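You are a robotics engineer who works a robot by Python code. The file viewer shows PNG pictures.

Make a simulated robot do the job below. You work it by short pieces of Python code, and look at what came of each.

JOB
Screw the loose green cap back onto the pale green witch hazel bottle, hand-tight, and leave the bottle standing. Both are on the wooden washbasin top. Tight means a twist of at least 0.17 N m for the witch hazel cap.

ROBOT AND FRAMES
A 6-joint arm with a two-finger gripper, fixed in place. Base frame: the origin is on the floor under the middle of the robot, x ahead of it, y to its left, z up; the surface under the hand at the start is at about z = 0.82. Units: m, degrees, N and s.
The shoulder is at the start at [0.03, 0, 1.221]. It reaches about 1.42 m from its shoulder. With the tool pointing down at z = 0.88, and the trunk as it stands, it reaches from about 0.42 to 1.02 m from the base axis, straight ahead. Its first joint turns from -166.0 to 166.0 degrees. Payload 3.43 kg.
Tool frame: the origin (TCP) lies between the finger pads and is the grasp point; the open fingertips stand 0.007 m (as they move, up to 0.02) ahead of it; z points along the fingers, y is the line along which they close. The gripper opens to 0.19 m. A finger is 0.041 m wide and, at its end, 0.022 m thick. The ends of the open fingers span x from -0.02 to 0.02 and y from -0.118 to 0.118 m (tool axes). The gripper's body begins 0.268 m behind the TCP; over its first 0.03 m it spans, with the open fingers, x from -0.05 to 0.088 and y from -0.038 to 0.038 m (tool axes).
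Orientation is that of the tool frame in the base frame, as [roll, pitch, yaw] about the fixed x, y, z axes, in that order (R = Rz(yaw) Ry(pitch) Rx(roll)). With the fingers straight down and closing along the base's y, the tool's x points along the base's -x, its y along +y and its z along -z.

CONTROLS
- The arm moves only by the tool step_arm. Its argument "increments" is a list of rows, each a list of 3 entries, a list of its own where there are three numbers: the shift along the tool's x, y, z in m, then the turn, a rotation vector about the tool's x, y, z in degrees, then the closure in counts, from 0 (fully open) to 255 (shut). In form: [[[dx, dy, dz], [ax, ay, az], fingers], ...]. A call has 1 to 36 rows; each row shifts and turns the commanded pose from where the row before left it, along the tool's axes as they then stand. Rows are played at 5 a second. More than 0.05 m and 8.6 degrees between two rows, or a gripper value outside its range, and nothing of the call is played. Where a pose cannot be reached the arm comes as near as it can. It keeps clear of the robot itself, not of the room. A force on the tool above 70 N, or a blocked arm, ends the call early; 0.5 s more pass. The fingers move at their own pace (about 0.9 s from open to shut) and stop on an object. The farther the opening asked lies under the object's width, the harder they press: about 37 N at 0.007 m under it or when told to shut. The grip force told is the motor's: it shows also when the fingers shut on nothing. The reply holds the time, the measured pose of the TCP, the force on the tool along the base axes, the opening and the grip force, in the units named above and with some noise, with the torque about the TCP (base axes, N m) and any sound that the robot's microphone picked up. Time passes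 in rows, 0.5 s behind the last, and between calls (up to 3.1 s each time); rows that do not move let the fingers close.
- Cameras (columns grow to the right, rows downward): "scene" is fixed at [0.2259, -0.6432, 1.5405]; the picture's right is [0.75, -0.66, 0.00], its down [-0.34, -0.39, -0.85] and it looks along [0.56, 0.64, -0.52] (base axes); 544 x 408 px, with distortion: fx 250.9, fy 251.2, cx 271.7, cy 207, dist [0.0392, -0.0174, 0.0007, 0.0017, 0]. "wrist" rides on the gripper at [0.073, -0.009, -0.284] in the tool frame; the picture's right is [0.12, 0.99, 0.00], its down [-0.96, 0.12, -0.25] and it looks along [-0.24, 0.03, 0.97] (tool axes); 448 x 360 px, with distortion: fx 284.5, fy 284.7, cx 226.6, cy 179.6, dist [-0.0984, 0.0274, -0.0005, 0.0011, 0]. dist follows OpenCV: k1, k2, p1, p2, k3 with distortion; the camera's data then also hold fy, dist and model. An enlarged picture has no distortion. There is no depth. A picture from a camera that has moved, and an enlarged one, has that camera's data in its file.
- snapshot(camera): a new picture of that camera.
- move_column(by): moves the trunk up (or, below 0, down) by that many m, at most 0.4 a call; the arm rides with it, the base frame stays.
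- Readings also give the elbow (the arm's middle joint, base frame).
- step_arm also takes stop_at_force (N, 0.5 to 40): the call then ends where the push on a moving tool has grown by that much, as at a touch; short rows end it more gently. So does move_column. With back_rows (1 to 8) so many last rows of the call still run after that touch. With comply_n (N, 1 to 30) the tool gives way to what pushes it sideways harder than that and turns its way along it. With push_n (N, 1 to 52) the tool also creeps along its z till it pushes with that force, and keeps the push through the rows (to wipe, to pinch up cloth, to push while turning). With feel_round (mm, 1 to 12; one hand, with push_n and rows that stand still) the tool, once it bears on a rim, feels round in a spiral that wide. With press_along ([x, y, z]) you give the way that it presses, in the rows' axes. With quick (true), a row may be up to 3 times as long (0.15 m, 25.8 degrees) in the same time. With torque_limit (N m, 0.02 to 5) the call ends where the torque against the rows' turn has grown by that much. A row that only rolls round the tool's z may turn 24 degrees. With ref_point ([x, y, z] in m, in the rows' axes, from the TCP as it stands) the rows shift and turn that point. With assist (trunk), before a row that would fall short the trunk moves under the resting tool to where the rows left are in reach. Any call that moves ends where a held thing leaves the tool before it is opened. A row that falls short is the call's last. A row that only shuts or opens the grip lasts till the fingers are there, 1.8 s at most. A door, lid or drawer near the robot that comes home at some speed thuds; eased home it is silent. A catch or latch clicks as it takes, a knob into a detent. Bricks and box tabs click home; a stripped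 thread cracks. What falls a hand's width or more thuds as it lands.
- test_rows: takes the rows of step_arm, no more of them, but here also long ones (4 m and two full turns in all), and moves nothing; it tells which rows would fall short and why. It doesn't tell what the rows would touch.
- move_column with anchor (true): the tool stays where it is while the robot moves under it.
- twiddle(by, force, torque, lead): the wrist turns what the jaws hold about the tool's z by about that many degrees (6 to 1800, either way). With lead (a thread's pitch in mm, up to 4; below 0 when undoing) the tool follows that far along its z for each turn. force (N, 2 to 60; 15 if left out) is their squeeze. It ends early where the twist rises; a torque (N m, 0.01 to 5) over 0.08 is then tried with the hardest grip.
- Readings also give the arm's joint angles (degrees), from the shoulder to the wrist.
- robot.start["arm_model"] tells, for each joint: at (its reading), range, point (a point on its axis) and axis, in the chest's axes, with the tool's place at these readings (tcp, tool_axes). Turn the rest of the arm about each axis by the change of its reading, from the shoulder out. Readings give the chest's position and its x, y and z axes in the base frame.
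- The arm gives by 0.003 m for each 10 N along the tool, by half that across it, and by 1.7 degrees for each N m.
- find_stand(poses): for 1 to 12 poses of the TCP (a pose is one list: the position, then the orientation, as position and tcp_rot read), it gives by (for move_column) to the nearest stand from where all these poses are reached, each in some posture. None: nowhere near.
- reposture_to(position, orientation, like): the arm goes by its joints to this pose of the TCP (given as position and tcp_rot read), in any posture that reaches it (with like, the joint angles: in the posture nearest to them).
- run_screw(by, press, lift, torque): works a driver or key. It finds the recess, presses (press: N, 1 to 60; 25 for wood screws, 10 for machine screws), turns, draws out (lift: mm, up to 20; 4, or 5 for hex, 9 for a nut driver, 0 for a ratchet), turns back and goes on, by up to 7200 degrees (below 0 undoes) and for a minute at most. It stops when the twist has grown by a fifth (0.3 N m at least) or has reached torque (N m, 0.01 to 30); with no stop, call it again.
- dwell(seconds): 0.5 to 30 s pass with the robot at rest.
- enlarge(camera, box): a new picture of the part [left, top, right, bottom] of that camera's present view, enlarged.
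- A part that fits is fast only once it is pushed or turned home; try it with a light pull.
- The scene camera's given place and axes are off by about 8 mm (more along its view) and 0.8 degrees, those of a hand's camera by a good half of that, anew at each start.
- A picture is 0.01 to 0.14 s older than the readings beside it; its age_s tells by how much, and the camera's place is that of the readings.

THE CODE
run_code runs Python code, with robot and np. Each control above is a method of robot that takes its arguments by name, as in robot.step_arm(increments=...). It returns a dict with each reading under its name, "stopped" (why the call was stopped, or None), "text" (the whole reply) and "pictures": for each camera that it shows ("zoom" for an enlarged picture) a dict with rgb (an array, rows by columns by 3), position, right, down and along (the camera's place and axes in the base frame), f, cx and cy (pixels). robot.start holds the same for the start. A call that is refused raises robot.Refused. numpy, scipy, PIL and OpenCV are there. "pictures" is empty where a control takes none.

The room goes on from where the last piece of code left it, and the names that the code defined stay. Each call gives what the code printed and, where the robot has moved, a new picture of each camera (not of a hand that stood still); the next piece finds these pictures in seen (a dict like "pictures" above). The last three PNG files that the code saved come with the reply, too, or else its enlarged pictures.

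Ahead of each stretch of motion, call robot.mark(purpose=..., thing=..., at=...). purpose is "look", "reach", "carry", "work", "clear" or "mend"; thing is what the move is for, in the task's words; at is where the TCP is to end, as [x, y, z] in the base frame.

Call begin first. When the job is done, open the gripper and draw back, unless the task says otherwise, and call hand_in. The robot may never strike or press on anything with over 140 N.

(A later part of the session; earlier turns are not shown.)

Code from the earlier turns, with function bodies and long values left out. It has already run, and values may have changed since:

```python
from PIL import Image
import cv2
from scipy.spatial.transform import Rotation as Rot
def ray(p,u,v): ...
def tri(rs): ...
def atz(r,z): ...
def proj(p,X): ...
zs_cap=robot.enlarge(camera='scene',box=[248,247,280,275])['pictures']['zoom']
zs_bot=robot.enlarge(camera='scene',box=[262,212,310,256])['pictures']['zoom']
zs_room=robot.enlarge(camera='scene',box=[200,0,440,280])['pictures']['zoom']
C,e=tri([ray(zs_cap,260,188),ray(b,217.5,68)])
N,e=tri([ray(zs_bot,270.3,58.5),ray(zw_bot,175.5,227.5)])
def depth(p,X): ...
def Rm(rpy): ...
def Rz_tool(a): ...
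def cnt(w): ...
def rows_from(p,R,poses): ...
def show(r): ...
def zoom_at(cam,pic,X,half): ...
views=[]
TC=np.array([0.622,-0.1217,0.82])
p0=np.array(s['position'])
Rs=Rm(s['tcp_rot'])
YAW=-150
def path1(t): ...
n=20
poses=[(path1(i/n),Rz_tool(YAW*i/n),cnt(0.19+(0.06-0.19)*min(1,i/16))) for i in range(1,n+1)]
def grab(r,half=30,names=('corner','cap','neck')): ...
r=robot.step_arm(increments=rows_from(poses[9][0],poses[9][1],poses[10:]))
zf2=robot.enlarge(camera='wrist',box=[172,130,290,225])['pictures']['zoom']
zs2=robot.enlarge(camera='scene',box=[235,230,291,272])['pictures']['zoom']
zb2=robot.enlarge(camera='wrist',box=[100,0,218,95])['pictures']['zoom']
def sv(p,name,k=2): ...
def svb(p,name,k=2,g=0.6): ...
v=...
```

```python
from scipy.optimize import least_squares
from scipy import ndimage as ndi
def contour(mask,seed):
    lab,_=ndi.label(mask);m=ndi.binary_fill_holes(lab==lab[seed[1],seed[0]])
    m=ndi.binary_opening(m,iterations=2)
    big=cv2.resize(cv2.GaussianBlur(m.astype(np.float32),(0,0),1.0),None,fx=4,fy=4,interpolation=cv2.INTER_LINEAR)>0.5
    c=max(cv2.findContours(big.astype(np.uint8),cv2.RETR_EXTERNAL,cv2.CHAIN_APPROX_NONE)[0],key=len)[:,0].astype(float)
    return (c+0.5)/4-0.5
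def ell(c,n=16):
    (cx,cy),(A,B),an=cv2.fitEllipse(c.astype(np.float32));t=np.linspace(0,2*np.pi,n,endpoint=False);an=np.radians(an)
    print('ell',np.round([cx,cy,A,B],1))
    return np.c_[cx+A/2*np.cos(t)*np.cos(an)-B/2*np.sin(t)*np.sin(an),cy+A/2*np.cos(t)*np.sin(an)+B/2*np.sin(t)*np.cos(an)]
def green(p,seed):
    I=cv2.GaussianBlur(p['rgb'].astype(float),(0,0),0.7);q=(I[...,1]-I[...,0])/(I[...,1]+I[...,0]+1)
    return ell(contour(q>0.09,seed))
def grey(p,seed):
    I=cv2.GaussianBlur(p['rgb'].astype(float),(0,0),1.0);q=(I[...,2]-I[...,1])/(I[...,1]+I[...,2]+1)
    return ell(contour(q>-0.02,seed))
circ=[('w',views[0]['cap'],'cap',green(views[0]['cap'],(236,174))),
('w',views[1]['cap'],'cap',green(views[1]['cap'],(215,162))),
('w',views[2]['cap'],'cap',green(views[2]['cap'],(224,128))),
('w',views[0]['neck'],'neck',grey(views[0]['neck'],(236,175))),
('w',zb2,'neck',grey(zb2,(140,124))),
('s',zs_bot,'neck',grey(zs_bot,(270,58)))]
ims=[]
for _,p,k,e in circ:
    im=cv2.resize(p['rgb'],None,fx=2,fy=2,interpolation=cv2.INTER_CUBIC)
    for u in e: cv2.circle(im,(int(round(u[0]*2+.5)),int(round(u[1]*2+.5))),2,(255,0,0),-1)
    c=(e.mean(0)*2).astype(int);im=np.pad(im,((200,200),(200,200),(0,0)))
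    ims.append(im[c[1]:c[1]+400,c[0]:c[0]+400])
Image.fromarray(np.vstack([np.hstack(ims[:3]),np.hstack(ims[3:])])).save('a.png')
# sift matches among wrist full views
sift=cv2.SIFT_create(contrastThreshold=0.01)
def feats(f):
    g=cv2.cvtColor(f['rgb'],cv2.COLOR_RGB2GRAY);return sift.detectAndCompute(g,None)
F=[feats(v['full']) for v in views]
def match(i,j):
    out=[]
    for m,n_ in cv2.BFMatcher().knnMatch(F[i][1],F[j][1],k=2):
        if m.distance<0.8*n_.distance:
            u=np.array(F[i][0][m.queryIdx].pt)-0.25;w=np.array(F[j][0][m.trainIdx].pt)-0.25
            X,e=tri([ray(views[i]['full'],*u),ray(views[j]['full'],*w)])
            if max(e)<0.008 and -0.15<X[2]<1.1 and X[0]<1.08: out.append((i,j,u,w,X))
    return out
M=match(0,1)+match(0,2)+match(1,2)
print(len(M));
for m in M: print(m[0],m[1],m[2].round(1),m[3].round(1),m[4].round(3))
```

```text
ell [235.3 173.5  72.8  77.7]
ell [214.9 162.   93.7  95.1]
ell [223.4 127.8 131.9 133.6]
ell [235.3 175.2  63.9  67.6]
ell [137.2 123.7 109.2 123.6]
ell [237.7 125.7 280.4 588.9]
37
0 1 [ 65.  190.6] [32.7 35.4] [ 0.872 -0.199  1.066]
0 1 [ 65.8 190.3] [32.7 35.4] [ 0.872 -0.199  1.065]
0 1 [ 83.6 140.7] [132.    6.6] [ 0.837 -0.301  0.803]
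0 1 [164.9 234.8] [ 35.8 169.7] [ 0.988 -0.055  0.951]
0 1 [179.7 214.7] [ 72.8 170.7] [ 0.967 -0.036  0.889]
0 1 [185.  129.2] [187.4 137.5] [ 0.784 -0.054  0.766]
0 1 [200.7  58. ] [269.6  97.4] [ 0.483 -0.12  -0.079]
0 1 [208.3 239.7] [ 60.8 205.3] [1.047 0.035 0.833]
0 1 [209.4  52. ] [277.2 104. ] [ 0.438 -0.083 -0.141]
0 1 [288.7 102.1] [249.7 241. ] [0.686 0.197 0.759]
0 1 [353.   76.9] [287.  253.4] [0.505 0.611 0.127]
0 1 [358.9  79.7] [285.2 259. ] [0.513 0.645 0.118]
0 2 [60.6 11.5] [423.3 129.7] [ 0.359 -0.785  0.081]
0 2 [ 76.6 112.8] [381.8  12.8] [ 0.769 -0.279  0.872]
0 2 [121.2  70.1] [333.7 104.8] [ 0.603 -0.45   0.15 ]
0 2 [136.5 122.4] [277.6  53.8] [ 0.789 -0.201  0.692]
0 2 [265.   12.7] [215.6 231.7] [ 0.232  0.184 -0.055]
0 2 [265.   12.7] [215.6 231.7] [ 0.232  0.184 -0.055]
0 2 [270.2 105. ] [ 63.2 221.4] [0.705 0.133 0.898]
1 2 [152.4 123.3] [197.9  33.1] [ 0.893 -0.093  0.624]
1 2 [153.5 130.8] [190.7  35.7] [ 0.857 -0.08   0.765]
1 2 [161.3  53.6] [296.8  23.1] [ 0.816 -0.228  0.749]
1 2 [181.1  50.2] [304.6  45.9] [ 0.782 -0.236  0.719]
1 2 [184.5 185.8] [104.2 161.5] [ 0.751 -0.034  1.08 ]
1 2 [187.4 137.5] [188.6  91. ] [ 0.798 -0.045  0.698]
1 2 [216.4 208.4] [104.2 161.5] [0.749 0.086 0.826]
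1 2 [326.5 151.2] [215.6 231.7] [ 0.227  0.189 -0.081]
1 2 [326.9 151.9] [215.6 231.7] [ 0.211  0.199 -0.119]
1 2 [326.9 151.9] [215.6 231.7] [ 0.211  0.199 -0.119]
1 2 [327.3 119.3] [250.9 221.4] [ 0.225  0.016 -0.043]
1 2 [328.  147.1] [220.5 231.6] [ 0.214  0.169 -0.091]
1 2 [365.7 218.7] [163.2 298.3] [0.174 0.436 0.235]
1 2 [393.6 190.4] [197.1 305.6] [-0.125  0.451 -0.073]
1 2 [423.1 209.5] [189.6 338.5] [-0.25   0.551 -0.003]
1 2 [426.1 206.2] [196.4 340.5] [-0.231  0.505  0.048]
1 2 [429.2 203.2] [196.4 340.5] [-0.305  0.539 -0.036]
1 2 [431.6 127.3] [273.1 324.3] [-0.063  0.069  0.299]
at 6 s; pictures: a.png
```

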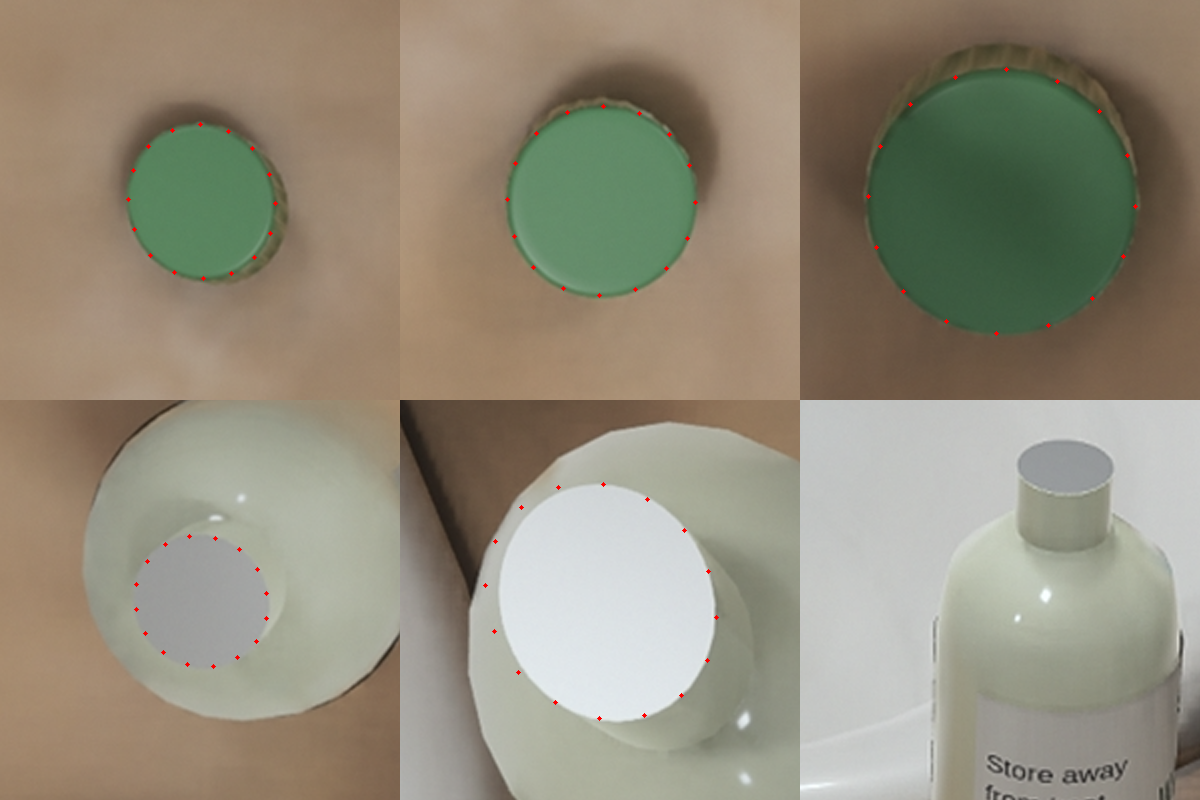

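```python
def bright(p,seed,th=200):
    I=cv2.GaussianBlur(p['rgb'].astype(float),(0,0),0.7)
    return ell(contour(I[...,2]>th,seed))
circ=circ[:4]+[('w',zb2,'neck',bright(zb2,(140,124),195))]
pts=[('s',zs_cap,'cap',(260,188.5)),('s',zs_bot,'neck',(270.3,58.5)),
 ('w',views[0]['corner'],'corner',(231,179.5)),('w',views[1]['corner'],'corner',(210.5,153.5)),('s',zs_room,'corner',(376/2,818/2))][:4]
pads=[(zf2,[(1,-1,(294,338)),(-1,-1,(249,781)),(1,1,(1057,434)),(-1,1,(986,872))],3)]
CAMP=np.array([0.073,-0.009,-0.284])
def orth(A):
    U,_,V=np.linalg.svd(A);return U@V
def camR(p): return orth(np.array([p['right'],p['down'],p['along']]).T)
CAMR=orth(np.mean([Rm(v['r']['tcp_rot']).T@camR(v['full']) for v in views],0))
def tool_from_cam(p):
    R=camR(p)@CAMR.T;return p['position']-R@CAMP,R
def corr(p,e):
    R=camR(p);q=dict(p);q['position']=p['position']+R@e[:3];R2=R@Rot.from_rotvec(e[3:]).as_matrix()
    q['right'],q['down'],q['along']=R2.T;return q
def intool(p):
    q=dict(p);q['position']=CAMP;q['right'],q['down'],q['along']=CAMR.T;return q
def fit(useM=True,usepads=True):
    def res(x,verbose=False):
        e={'w':x[:6],'s':x[6:12]};P={'cap':x[12:15],'neck':x[15:18],'corner':x[18:21]};rad={'cap':x[21],'neck':x[22]}
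        out=[x[:3]/0.004,x[3:6]/np.radians(0.45),x[6:9]/0.008,x[9:12]/np.radians(0.8)]
        for c,p,k,E in circ:
            q=corr(p,e[c]);Q=np.array([atz(ray(q,*u),P[k][2]) for u in E])[:,:2]
            A=np.c_[2*Q,np.ones(len(Q))];sol=np.linalg.lstsq(A,(Q**2).sum(1),rcond=None)[0];rr=np.sqrt(sol[2]+sol[0]**2+sol[1]**2)
            out+=[(sol[:2]-P[k][:2])/0.0004,[(rr-rad[k])/0.0001]]
            if verbose:print(k,((sol[:2]-P[k][:2])*1000).round(2),round(rr*1000,2))
        for c,p,k,u in pts:
            q=corr(p,e[c]);d=(proj(q,P[k])[0]-u)/p['f']*depth(q,P[k]);out.append(d/0.0005)
            if verbose:print(c,k,(d*1000).round(2))
        if usepads:
          for p,L,sc in pads:
            q=corr(intool(p),e['w'])
            for sx,sy,u in L:
                d=(proj(q,np.array([sx*x[23],sy*x[24],x[25]]))[0]-((np.array(u)+.5)/sc-.5))/p['f']*0.28;out.append(d/0.0006)
                if verbose:print('pad',(d*1000).round(2))
        out.append([(x[23]-0.018)/0.005,(x[24]-0.031)/0.003,(x[25]+0.015)/0.01])
        if useM:
            o=[]
            for i,j,u,w,_ in M:
                (o1,d1),(o2,d2)=ray(corr(views[i]['full'],e['w']),*u),ray(corr(views[j]['full'],e['w']),*w)
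                bb=(o2-o1)/np.linalg.norm(o2-o1);d=bb@np.cross(d1,d2)/np.hypot(np.linalg.norm(np.cross(bb,d1)),np.linalg.norm(np.cross(bb,d2)))*284/0.5
                o.append(np.sign(d)*np.sqrt(np.log1p(d*d)))
            out.append(o)
            if verbose:print(np.round(o,1))
        return np.concatenate(out)
    x0=np.r_[np.zeros(12),C,N,TC,0.014,0.0103,0.018,0.031,-0.015]
    so=least_squares(res,x0,x_scale=0.001);res(so.x,True);x=so.x;sd=np.sqrt(np.diag(np.linalg.inv(so.jac.T@so.jac)))
    print('w',(x[:3]*1000).round(1),np.degrees(x[3:6]).round(2),'s',(x[6:9]*1000).round(1),np.degrees(x[9:12]).round(2))
    print('cap',x[12:15].round(4),(sd[12:15]*1000).round(1),'neck',x[15:18].round(4),(sd[15:18]*1000).round(1),'corner',x[18:21].round(4),x[21:].round(4))
    return x
xa=fit(False,False);xb=fit(False,True);xc=fit(True,True)
for v in views: 
    p,R=tool_from_cam(v['full']);print(p.round(4),Rot.from_matrix(R).as_euler('xyz',degrees=True).round(2),v['r']['position'],v['r']['tcp_rot'])
```

```text
ell [139.7 124.6 105.6 119.9]
cap [-0.03  0.05] 13.81
cap [ 0.21 -0.27] 13.79
cap [-0.16  0.2 ] 13.75
neck [-0.05  0.13] 10.1
neck [ 0.02 -0.1 ] 10.29
s cap [ 0.06 -0.  ]
s neck [-0.06 -0.01]
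w corner [ 0.02 -0.17]
w corner [-0.18  0.02]
w [-1.1  2.5  0.8] [-0.57 -0.24 -0.05] s [-0.  -1.6  1.4] [ 0.31 -0.03 -0.42]
cap [ 0.6907 -0.0587  0.8484] [0.7 0.7 5.1] neck [ 0.8193 -0.0465  0.9842] [0.6 0.6 4.6] corner [ 0.6313 -0.1227  0.8285] [ 0.0138  0.0102  0.018   0.031  -0.015 ]
cap [-0.01 -0.01] 13.82
cap [ 0.14 -0.27] 13.8
cap [-0.09  0.25] 13.76
neck [-0.08  0.15] 10.1
neck [ 0.04 -0.12] 10.29
s cap [ 0.07 -0.01]
s neck [-0.07  0.  ]
w corner [ 0.03 -0.21]
w corner [-0.22  0.02]
pad [-0.09  0.09]
pad [0.04 0.14]
pad [ 0.   -0.18]
pad [ 0.02 -0.23]
w [-1.   1.8  2.8] [-0.57 -0.23 -0.21] s [-0.  -1.1  1.9] [ 0.24 -0.04 -0.51]
cap [ 0.6908 -0.059   0.846 ] [0.6 0.4 4.8] neck [ 0.8193 -0.0464  0.9819] [0.5 0.6 4.1] corner [ 0.6315 -0.1231  0.8265] [ 0.0138  0.0102  0.0189  0.031  -0.0294]
cap [0.05 0.15] 13.85
cap [ 0.06 -0.33] 13.85
cap [-0.11  0.14] 13.83
neck [-0.13  0.11] 10.11
neck [ 0.12 -0.07] 10.32
s cap [0.05 0.06]
s neck [-0.05 -0.07]
w corner [ 0.04 -0.33]
w corner [-0.36  0.04]
pad [0.01 0.09]
pad [0.11 0.14]
pad [ 0.1  -0.17]
pad [ 0.1  -0.24]
[-1.7 -1.5  0.   1.3  1.6 -0.4 -0.5  0.5 -0.1  0.1 -0.1  0.6  1.7 -0.1
  1.2 -1.2 -0.  -0.   0.6  1.3 -0.5  0.8 -1.6 -1.9  1.7 -0.4  0.8  0.
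  0.  -1.5  0.5 -1.4  1.1  0.1 -1.5  1.  -1.2]
w [-1.6  2.   3.4] [-0.52 -0.12 -0.21] s [-0.1 -1.4 -1.5] [ 0.17 -0.06 -0.6 ]
cap [ 0.6904 -0.0588  0.8438] [0.5 0.4 4.5] neck [ 0.8194 -0.046   0.9807] [0.5 0.5 4. ] corner [ 0.6307 -0.1234  0.8225] [ 0.0138  0.0102  0.0188  0.0309 -0.0292]
[0.7874 0.0533 1.2055] [-1.7998e+02 -1.0000e-02 -1.7999e+02] [0.7873, 0.0527, 1.2069] [-179.9, 0.1, -179.9]
[ 0.7088 -0.0308  1.0652] [-1.7985e+02  1.1000e-01 -1.0504e+02] [0.708, -0.0314, 1.0645] [-179.9, 0.0, -105.2]
[ 0.6826 -0.0586  0.9083] [179.83   0.2  -30.36] [0.6826, -0.0589, 0.9101] [179.8, 0.2, -30.3]
at 6 s; pictures: none, as the robot has not moved
```

```python
x=xc
zs3=robot.enlarge(camera='scene',box=[242,230,286,270])['pictures']['zoom']
q=corr(zs3,x[6:12]);p,R=tool_from_cam(views[2]['full'])
k=3
im=cv2.resize((255*(zs3['rgb']/255.)**0.55).astype(np.uint8),None,fx=k,fy=k,interpolation=cv2.INTER_CUBIC)
def dot(im,q,X,col,k=3,r=2):
    for u in proj(q,X): cv2.circle(im,(int(round((u[0]+.5)*k-.5)),int(round((u[1]+.5)*k-.5))),r,col,-1)
for z in (-0.03,-0.02,-0.01,0,0.01,0.02):
    col=(255,0,0) if z==0 else (255,255,0)
    dot(im,q,np.array([p+R@[xx,-0.0303,z] for xx in np.linspace(-0.019,0.0,6)]),col)
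    dot(im,q,np.array([p+R@[xx,0.0303,z] for xx in (-0.019,0.019)]),col)
    dot(im,q,np.array([p+R@[xx,0.052,z] for xx in np.linspace(-0.016,0.016,9)]),(255,0,255) if z==0 else (0,255,255))
t=np.linspace(0,2*np.pi,24,endpoint=False)
def ring(c,r): return np.c_[c[0]+r*np.cos(t),c[1]+r*np.sin(t),np.full(len(t),c[2])]
dot(im,q,ring(x[12:15],0.0139),(255,0,0));dot(im,q,ring(x[12:15]-[0,0,0.02],0.0139),(0,0,255))
Image.fromarray(im).save('a.png')
```

```text
at 6 s; pictures: a.png
```

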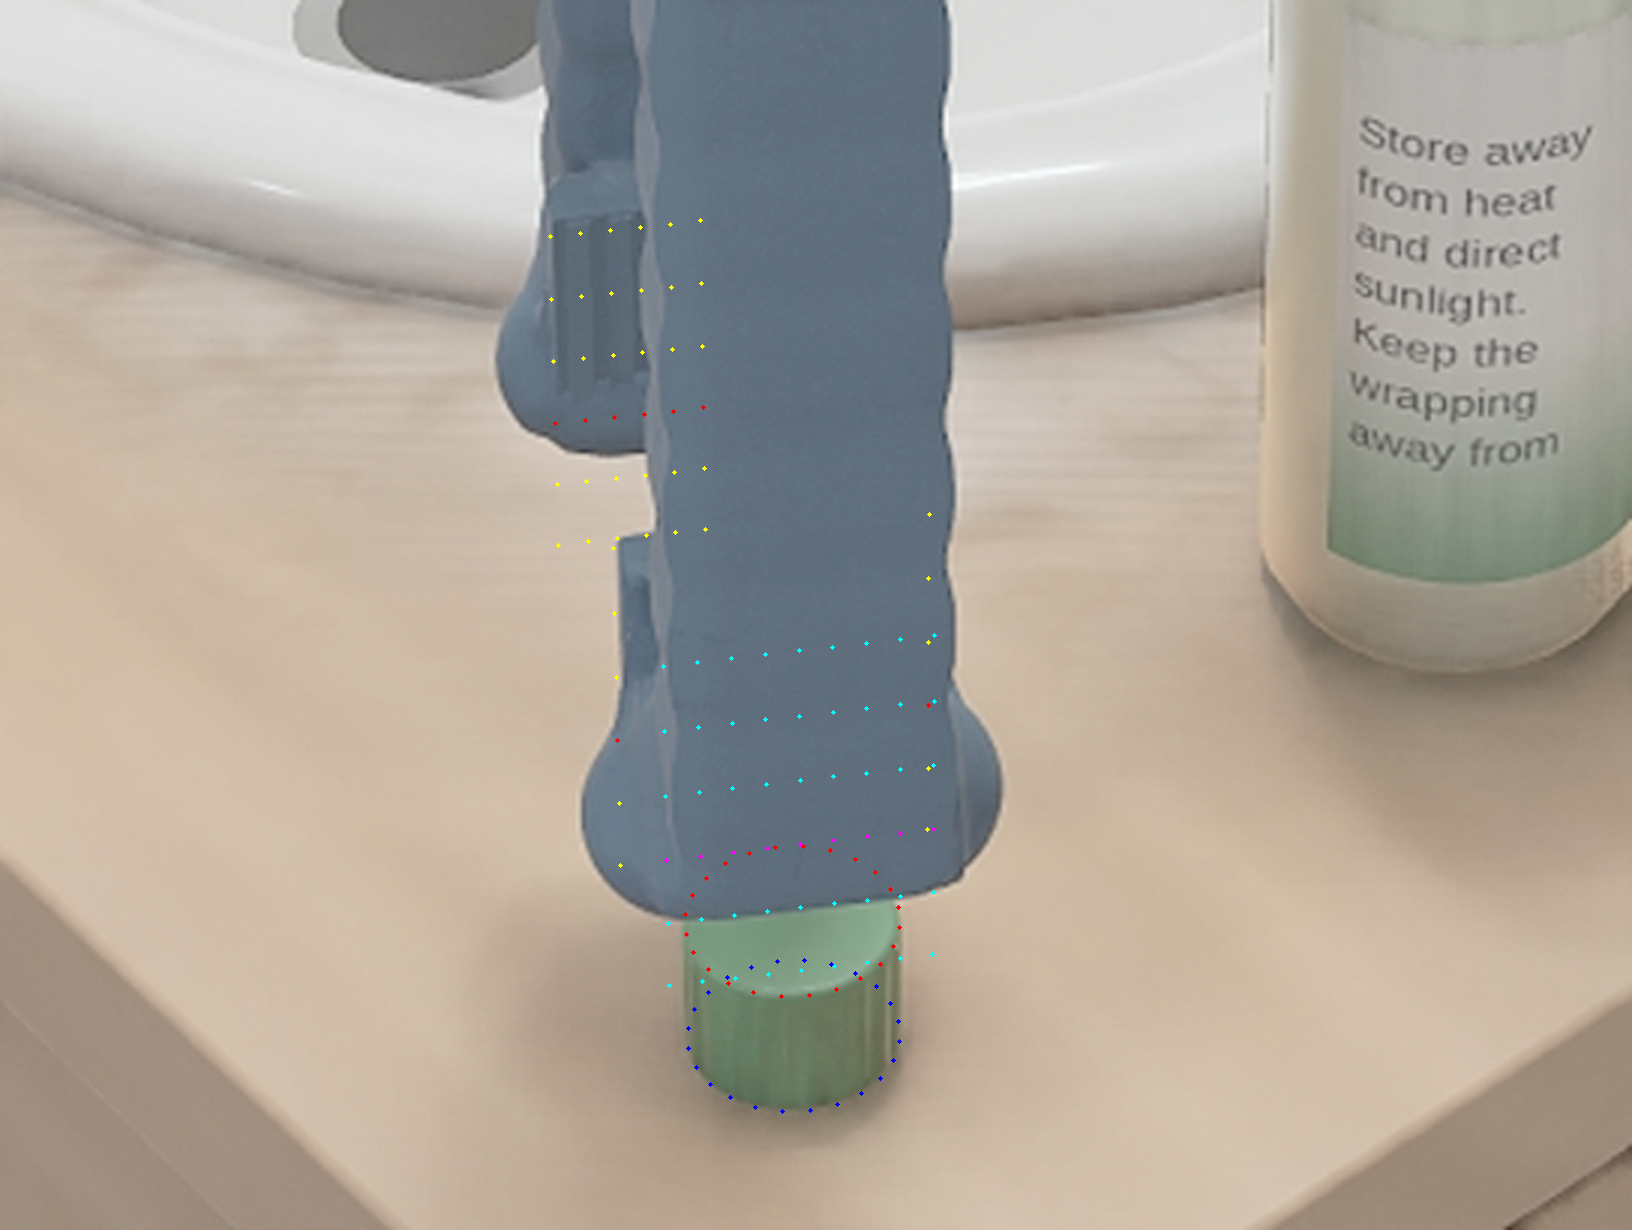

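```python
C=np.array([0.6905,-0.0589,0.840]);N=np.array([0.8194,-0.0461,0.977])
p,R=tool_from_cam(views[2]['full'])
RG=Rz_tool(YAW)
g=cnt(0.06)
poses=[(np.array([p[0]+(C[0]-p[0])*f,p[1]+(C[1]-p[1])*f,z]),RG,cnt(w)) for f,z,w in((0.5,0.895,0.06),(0.9,0.88,0.055),(1,0.865,0.05),(1,0.852,0.046),(1,0.843,0.046))]
r=robot.step_arm(increments=rows_from(p,R,poses),stop_at_force=8)
show(r)
v=grab(r,names=('cap',))
def tp(f):
    p,R=tool_from_cam(f);print('tool',p.round(4),Rot.from_matrix(R).as_euler('xyz',degrees=True).round(2));return p,R
p,R=tp(v['full'])
zf3=robot.enlarge(camera='wrist',box=[172,130,290,225])['pictures']['zoom']
zs4=robot.enlarge(camera='scene',box=[242,240,286,280])['pictures']['zoom']
svb(zf3,'a.png',3);svb(zs4,'b.png')
```

```text
{'stopped': None, 't': 8.8, 'position': [0.6915, -0.0597, 0.8449], 'tcp_rot': [180.0, 0.0, -30.0], 'wrist_force': [0.3, -0.2, 1.0], 'torque': [-0.02, -0.03, -0.03], 'opening': 0.0466, 'grasp_force': 0.1, 'joint angles': [5.1, 41.9, 0.0, 108.9, 0.1, 29.2, -155.3], "joints allow a turn about the tool's z of": [330.0, -10.0], 'trunk travel left (down, up)': [-0.198, 0.242], 'chest position': [0.0009, -0.0001, 1.2194]}
tool [ 0.6901 -0.0572  0.844 ] [-179.89    0.18  -29.78]
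at 9 s; pictures: scene, wrist, a.png, b.png
```

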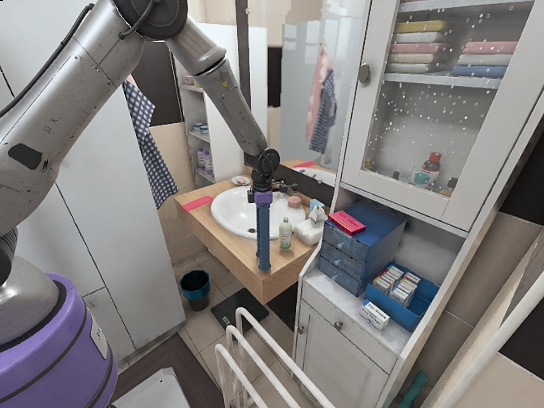

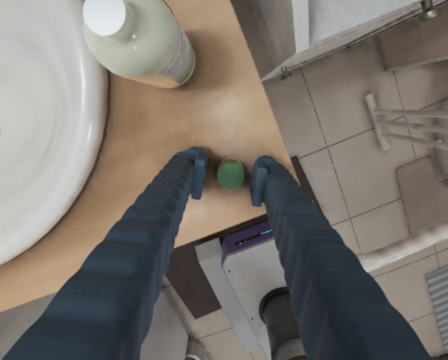

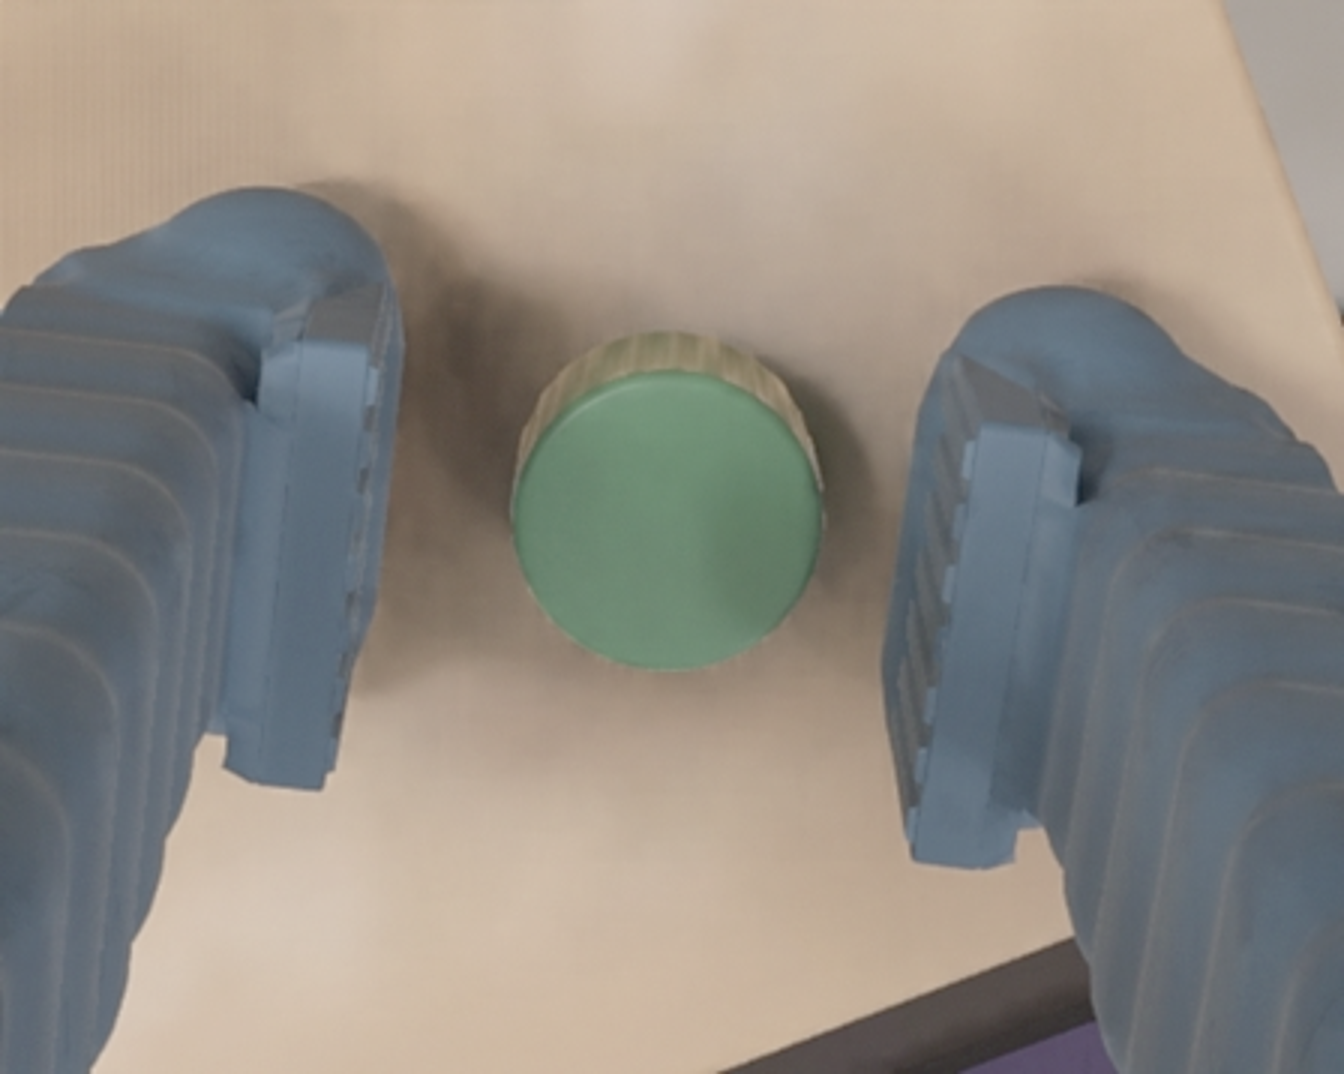

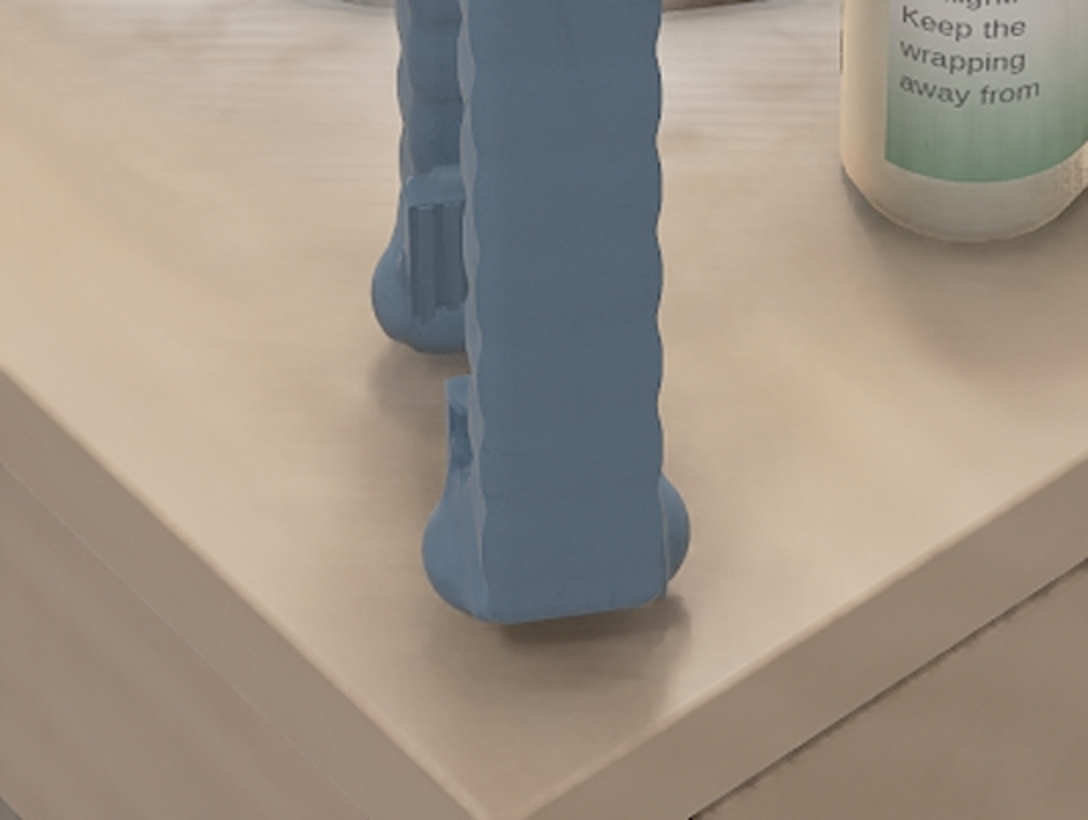

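```python
circ2=[(0,circ[0][1],'cap',circ[0][3]),(1,circ[1][1],'cap',circ[1][3]),(2,circ[2][1],'cap',circ[2][3]),(0,circ[3][1],'neck',circ[3][3]),(2,circ[4][1],'neck',circ[4][3])]
circ2.append((3,zf3,'cap',green(zf3,(222,173))))
zb3=robot.enlarge(camera='wrist',box=[70,0,200,100])['pictures']['zoom']
I=cv2.GaussianBlur(zb3['rgb'].astype(float),(0,0),0.7)
u=proj(corr(zb3,x[:6]),N)[0];print(u)
c=contour(I[...,2]>195,(int(u[0]),max(int(u[1]),10)));c=c[c[:,1]>4]
circ2.append((3,zb3,'neck',c[::len(c)//20]))
pts2=[('s',zs_cap,'cap',(260,188.5)),('s',zs_bot,'neck',(270.3,58.5)),(0,views[0]['corner'],'corner',(231,179.5)),(1,views[1]['corner'],'corner',(210.5,153.5))]
pads2=[(zf2,[(1,-1,(294,338)),(-1,-1,(249,781)),(1,1,(1057,434)),(-1,1,(986,872))],3,0.0605),
       (zf3,[(1,-1,(371,348)),(-1,-1,(323,790)),(1,1,(980,425)),(-1,1,(914,863))],3,0.0464)]
F.append(feats(views[3]['full']))
M=M+match(2,3)+match(1,3)
M=[m for m in M if m[4][2]<0.8 or m[0]==0]
print(len(M))
def corr2(p,e,dv):
    q=corr(p,e);pt,Rt=tool_from_cam(p);D=Rot.from_rotvec(dv[3:]).as_matrix()
    q['position']=pt+dv[:3]+D@(q['position']-pt)
    for k in('right','down','along'):q[k]=D@q[k]
    return q
def fit2(useM=True,ztab=None):
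    nv=len(views)
    def res(x,verbose=False):
        P={'cap':x[12:15],'neck':x[15:18],'corner':x[18:21]};rad={'cap':x[21],'neck':x[22]};DV=x[26:].reshape(-1,6)
        cam=lambda c,p: corr(p,x[6:12]) if c=='s' else corr2(p,x[:6],DV[c])
        out=[x[:3]/0.004,x[3:6]/np.radians(0.45),x[6:9]/0.008,x[9:12]/np.radians(0.8)]
        for v,dv in zip(views,DV):
            pt,Rt=tool_from_cam(v['full']);D=Rot.from_rotvec(dv[3:]).as_matrix()
            out+=[dv[:3]/0.0008,dv[3:]/np.radians(0.1),(pt+dv[:3]-v['r']['position'])/0.0008,Rot.from_matrix(D@Rt@Rm(v['r']['tcp_rot']).T).as_rotvec()/np.radians(0.1)]
        for c,p,k,E in circ2:
            q=cam(c,p);Q=np.array([atz(ray(q,*u),P[k][2]) for u in E])[:,:2]
            A=np.c_[2*Q,np.ones(len(Q))];sol=np.linalg.lstsq(A,(Q**2).sum(1),rcond=None)[0];rr=np.sqrt(sol[2]+sol[0]**2+sol[1]**2)
            out+=[(sol[:2]-P[k][:2])/0.0002,[(rr-rad[k])/(0.0002*depth(q,P[k]))]]
            if verbose:print(c,k,((sol[:2]-P[k][:2])*1000).round(2),round(rr*1000,2))
        for c,p,k,u in pts2:
            q=cam(c,p);d=(proj(q,P[k])[0]-u)/p['f']*depth(q,P[k]);out.append(d/0.0004)
        for p,L,sc,op in pads2:
            q=corr(intool(p),x[:6])
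            for sx,sy,u in L:
                d=(proj(q,np.array([sx*x[23],sy*(op/2+x[24]),x[25]]))[0]-((np.array(u)+.5)/sc-.5))/p['f']*0.28;out.append(d/0.0005)
        out.append([(x[23]-0.018)/0.005,(x[24]-0.0005)/0.002,(x[25]+0.025)/0.01,(x[14]-0.0195-x[20])/0.001])
        if useM:
            o=[];cs=[cam(i,v['full']) for i,v in enumerate(views)]
            for i,j,u,w,_ in M:
                (o1,d1),(o2,d2)=ray(cs[i],*u),ray(cs[j],*w)
                bb=(o2-o1)/np.linalg.norm(o2-o1);d=bb@np.cross(d1,d2)/np.hypot(np.linalg.norm(np.cross(bb,d1)),np.linalg.norm(np.cross(bb,d2)))*284/0.5
                o.append(np.sign(d)*np.sqrt(np.log1p(d*d)))
            out.append(o)
        return np.concatenate(out)
    x0=np.r_[xc[:24],0.0005,-0.028,np.zeros(6*nv)]
    so=least_squares(res,x0,x_scale=0.001,max_nfev=25);res(so.x,True);x=so.x;sd=np.sqrt(np.diag(np.linalg.inv(so.jac.T@so.jac)))
    print('w',(x[:3]*1000).round(1),np.degrees(x[3:6]).round(2),'s',(x[6:9]*1000).round(1),np.degrees(x[9:12]).round(2))
    print('cap',x[12:15].round(4),(sd[12:15]*1000).round(1),'neck',x[15:18].round(4),(sd[15:18]*1000).round(1),'corner',x[18:21].round(4),x[21:26].round(4))
    pt,Rt=tool_from_cam(views[-1]['full']);dv=x[-6:];pt=pt+dv[:3];Rt=Rot.from_rotvec(dv[3:]).as_matrix()@Rt
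    print('tool now',pt.round(4),Rot.from_matrix(Rt).as_euler('xyz',degrees=True).round(2),'cap in tool',(Rt.T@(x[12:15]-pt)*1000).round(1),'neck in tool',(Rt.T@(x[15:18]-pt)*1000).round(1))
    return x
x1=fit2(False);x2=fit2(True)
```

```text
ell [222.  172.8  98.5 101.9]
[129.48920883  59.61594717]
119
0 cap [-0.03  0.02] 13.83
1 cap [ 0.03 -0.07] 13.77
2 cap [0.05 0.07] 13.76
0 neck [-0.02  0.04] 10.11
2 neck [-0.04  0.03] 10.32
3 cap [-0.04 -0.02] 13.75
3 neck [ 0.05 -0.06] 10.29
w [-1.4  2.8  2. ] [-0.44 -0.14 -0.29] s [ 0.1 -1.4  1.2] [ 0.26 -0.03 -0.54]
cap [ 0.6904 -0.0598  0.8475] [0.6 0.4 4.4] neck [ 0.8193 -0.0468  0.983 ] [0.5 0.6 3.8] corner [ 0.6312 -0.1238  0.8282] [ 0.0138  0.0103  0.0188  0.0011 -0.031 ]
tool now [ 0.6907 -0.0578  0.8445] [-1.7995e+02  7.0000e-02 -2.9870e+01] cap in tool [ 0.7  1.8 -2.9] neck in tool [ 105.8  -73.8 -138.5]
0 cap [-0.01  0.06] 13.84
1 cap [ 0.02 -0.06] 13.79
2 cap [0.05 0.02] 13.78
0 neck [-0.03  0.02] 10.1
2 neck [-0.04  0.03] 10.31
3 cap [-0.06 -0.02] 13.78
3 neck [ 0.06 -0.04] 10.26
w [-1.8  2.8  2.4] [-0.43 -0.07 -0.31] s [-0.  -1.7 -1.4] [ 0.23 -0.05 -0.64]
cap [ 0.6903 -0.0596  0.8464] [0.5 0.4 4.2] neck [ 0.8191 -0.0466  0.9828] [0.5 0.5 3.7] corner [ 0.631  -0.1238  0.8271] [ 0.0138  0.0103  0.0188  0.001  -0.0308]
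tool now [ 0.6907 -0.0578  0.8445] [-1.7995e+02  8.0000e-02 -2.9870e+01] cap in tool [ 0.6  1.8 -1.9] neck in tool [ 105.6  -73.8 -138.4]
at 9 s; pictures: 036_zoom.png
```

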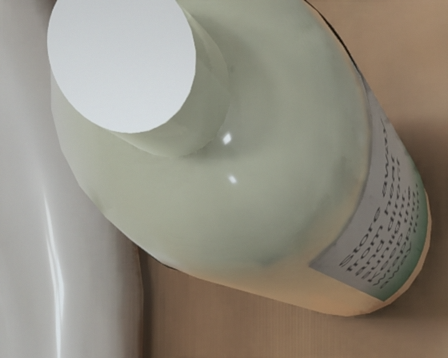

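```python
G=235
r=robot.step_arm(increments=[[[0.0006,0.0018,0.0015],[0,0,0],int(cnt(0.036))],[[0,0,0],[0,0,0],G],[[0,0,0],[0,0,0],G],[[0,0,0],[0,0,0],G]])
show(r)
zf4=robot.enlarge(camera='wrist',box=[190,142,272,208])['pictures']['zoom']
zs5=robot.enlarge(camera='scene',box=[242,240,286,280])['pictures']['zoom']
tp(zf4);r_grip=r
svb(zf4,'a.png',2);svb(zs5,'b.png')
def circle_in(q,E,z):
    Q=np.array([atz(ray(q,*u),z) for u in E])[:,:2]
    A=np.c_[2*Q,np.ones(len(Q))];sol=np.linalg.lstsq(A,(Q**2).sum(1),rcond=None)[0]
    return sol[:2],np.sqrt(sol[2]+sol[0]**2+sol[1]**2)
def cap_in_tool(zp):
    q=corr(intool(zp),x2[:6]);u=proj(q,np.array([0,0,-0.003]))[0]
    E=green(zp,(int(u[0]),int(u[1])))
    for z in(-0.006,-0.0035,-0.001):
        c,rr=circle_in(q,E,z);print('cap in tool',z,(c*1000).round(2),round(rr*1000,2))
cap_in_tool(zf4)
```

```text
{'stopped': None, 't': 10.2, 'position': [0.6911, -0.0615, 0.845], 'tcp_rot': [-179.6, 0.2, -29.9], 'wrist_force': [1.1, 0.2, 1.9], 'mean force': [0.05, -1.05, 1.82], 'torque': [-0.03, -0.02, -0.01], 'opening': 0.0268, 'grasp_force': 36.6, 'joint angles': [5.6, 41.9, 0.0, 109.1, 0.9, 28.8, -156.5], "joints allow a turn about the tool's z of": [330.0, -10.0], 'trunk travel left (down, up)': [-0.198, 0.242], 'chest position': [0.0008, 0.0, 1.2194]}
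tool [ 0.6911 -0.0614  0.8426] [-1.7955e+02  1.0000e-02 -2.9850e+01]
ell [147.4 176.  243.4 284.4]
cap in tool -0.006 [  0.87 -11.98] 24.75
cap in tool -0.0035 [  0.25 -11.99] 24.97
cap in tool -0.001 [ -0.38 -12.  ] 25.2
at 10 s; pictures: scene, wrist, a.png, b.png
```

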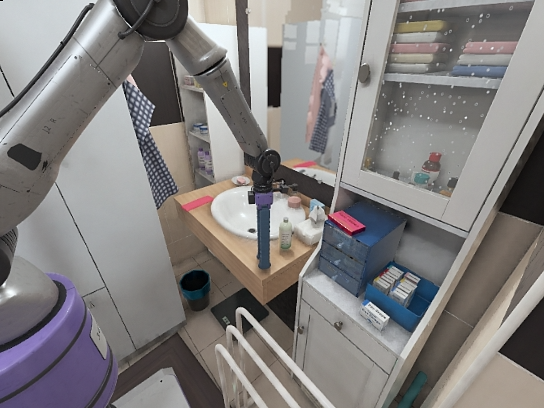

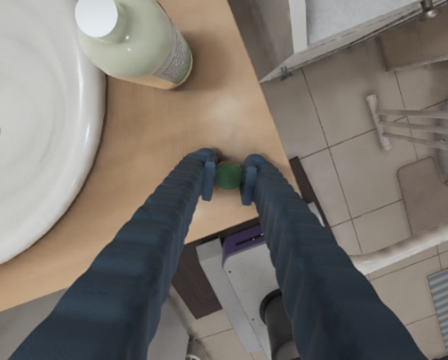

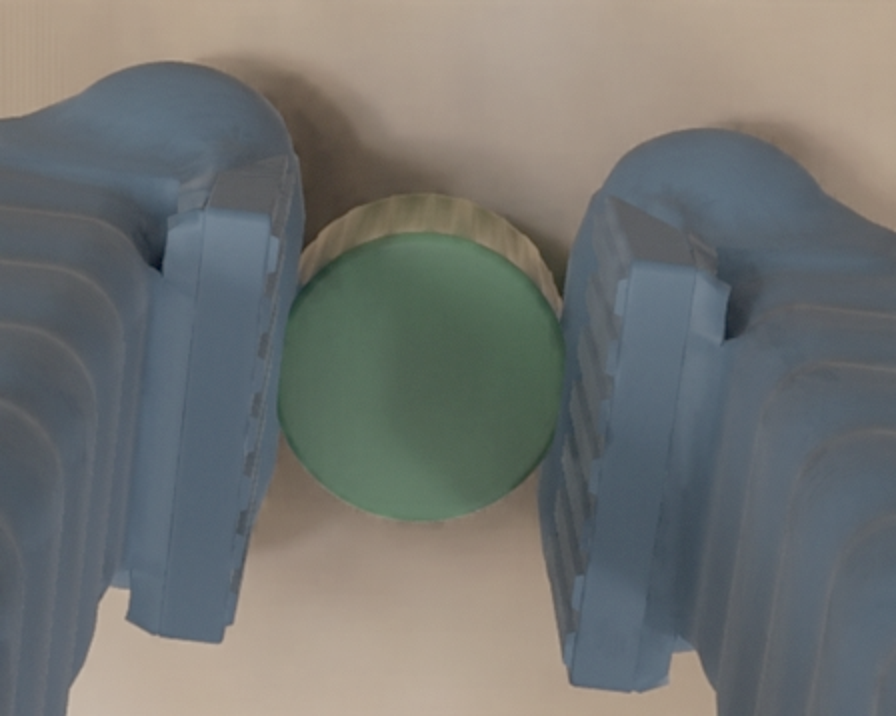

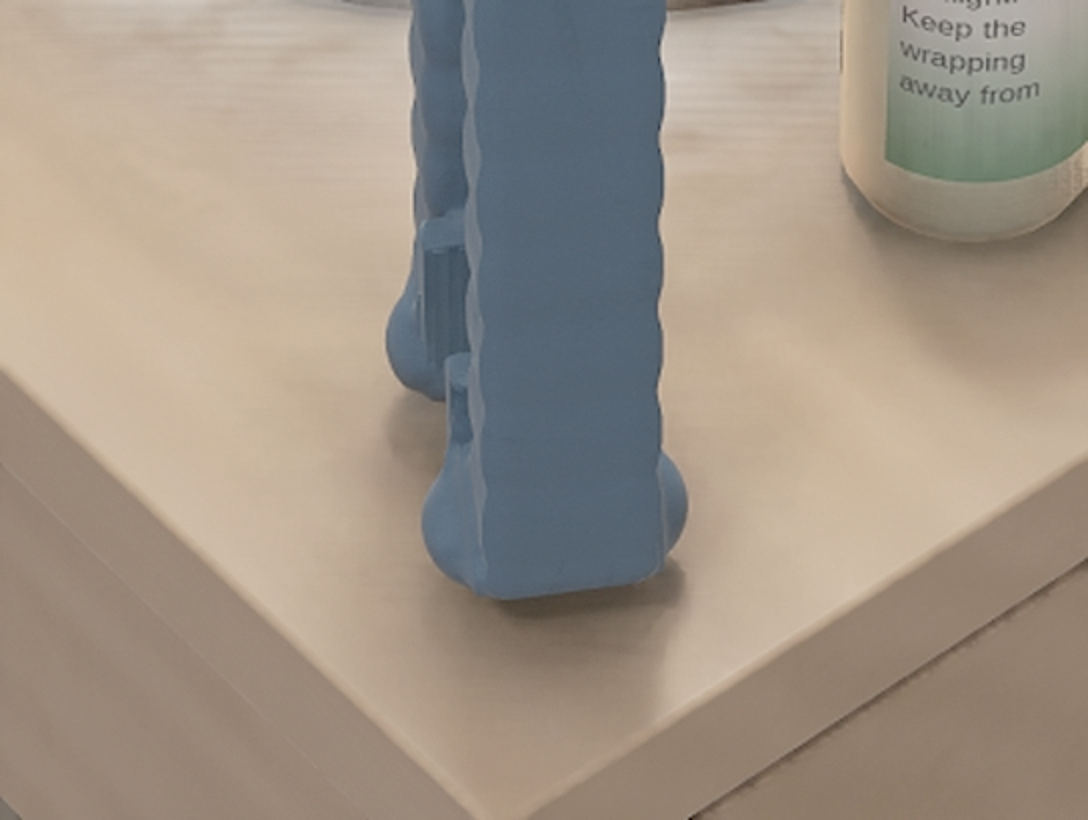

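```python
def green(p,seed):
    I=cv2.GaussianBlur(p['rgb'].astype(float),(0,0),0.7);q=(I[...,1]-np.maximum(I[...,0],I[...,2]))/(I[...,1]+I[...,0]+1)
    return ell(contour(q>0.08,seed))
cap_in_tool(zf4)
def est(r,f):
    p,R=tool_from_cam(f);p=(p+np.array(r['position']))/2;R=orth(R+Rm(r['tcp_rot']))
    print('est',p.round(4),Rot.from_matrix(R).as_euler('xyz',degrees=True).round(2));return p,R
N=np.array([0.8192,-0.0466,0.977])
cmd_p=np.array([0.6905,-0.0600,0.843]);cmd_R=RG
robot.mark(purpose='carry',thing='green cap',at=[0.8192,-0.0466,0.987])
E_=np.array([N[0],N[1],1.028])-RG[:,0]*0.018
c1=cmd_p+[0,0,0.17];c2=np.array([0.715,-0.053,1.07])
bez=lambda t:(1-t)**3*cmd_p+3*t*(1-t)**2*c1+3*t*t*(1-t)*c2+t**3*E_
ts=[0.02,0.07,0.14,0.22,0.31,0.41,0.52,0.63,0.74,0.84,0.92,0.975,1]
poses=[(bez(t_),RG,G) for t_ in ts]
print(np.array([q[0] for q in poses]).round(3))
r=robot.step_arm(increments=rows_from(cmd_p,cmd_R,poses));cmd_p=E_
show(r)
v=grab(r,names=())
zf5=robot.enlarge(camera='wrist',box=[170,108,290,204])['pictures']['zoom']
zs6=robot.enlarge(camera='scene',box=[262,192,310,236])['pictures']['zoom']
est(r,zf5);cap_in_tool(zf5)
svb(zf5,'a.png',3,0.8);svb(zs6,'b.png')
```

```text
ell [210.1 187.9 143.5 145. ]
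cap in tool -0.006 [ 0.4  -0.27] 13.56
cap in tool -0.0035 [-0.22 -0.17] 13.68
cap in tool -0.001 [-0.85 -0.08] 13.8
[[ 0.691 -0.06   0.853]
 [ 0.691 -0.06   0.877]
 [ 0.692 -0.06   0.908]
 [ 0.694 -0.059  0.939]
 [ 0.699 -0.058  0.969]
 [ 0.706 -0.056  0.996]
 [ 0.716 -0.054  1.019]
 [ 0.73  -0.051  1.033]
 [ 0.747 -0.048  1.04 ]
 [ 0.766 -0.044  1.04 ]
 [ 0.784 -0.041  1.036]
 [ 0.797 -0.039  1.031]
 [ 0.804 -0.038  1.028]]
{'stopped': None, 't': 13.3, 'position': [0.8012, -0.0377, 1.0306], 'tcp_rot': [-179.9, -0.1, -29.7], 'wrist_force': [-0.6, -0.2, 0.1], 'torque': [-0.01, -0.05, -0.01], 'opening': 0.0268, 'grasp_force': 37.0, 'joint angles': [2.8, 38.0, 0.0, 84.7, 0.0, 57.2, -153.0], "joints allow a turn about the tool's z of": [320.0, -20.0], 'trunk travel left (down, up)': [-0.198, 0.242], 'chest position': [0.0007, 0.0, 1.2194]}
est [ 0.8019 -0.0377  1.0304] [-1.7992e+02 -7.0000e-02 -2.9830e+01]
ell [218.2 255.4  97.1  98.4]
cap in tool -0.006 [ 0.65 -0.3 ] 13.45
cap in tool -0.0035 [ 0.03 -0.21] 13.57
cap in tool -0.001 [-0.6  -0.12] 13.7
at 13 s; pictures: scene, wrist, a.png, b.png
```

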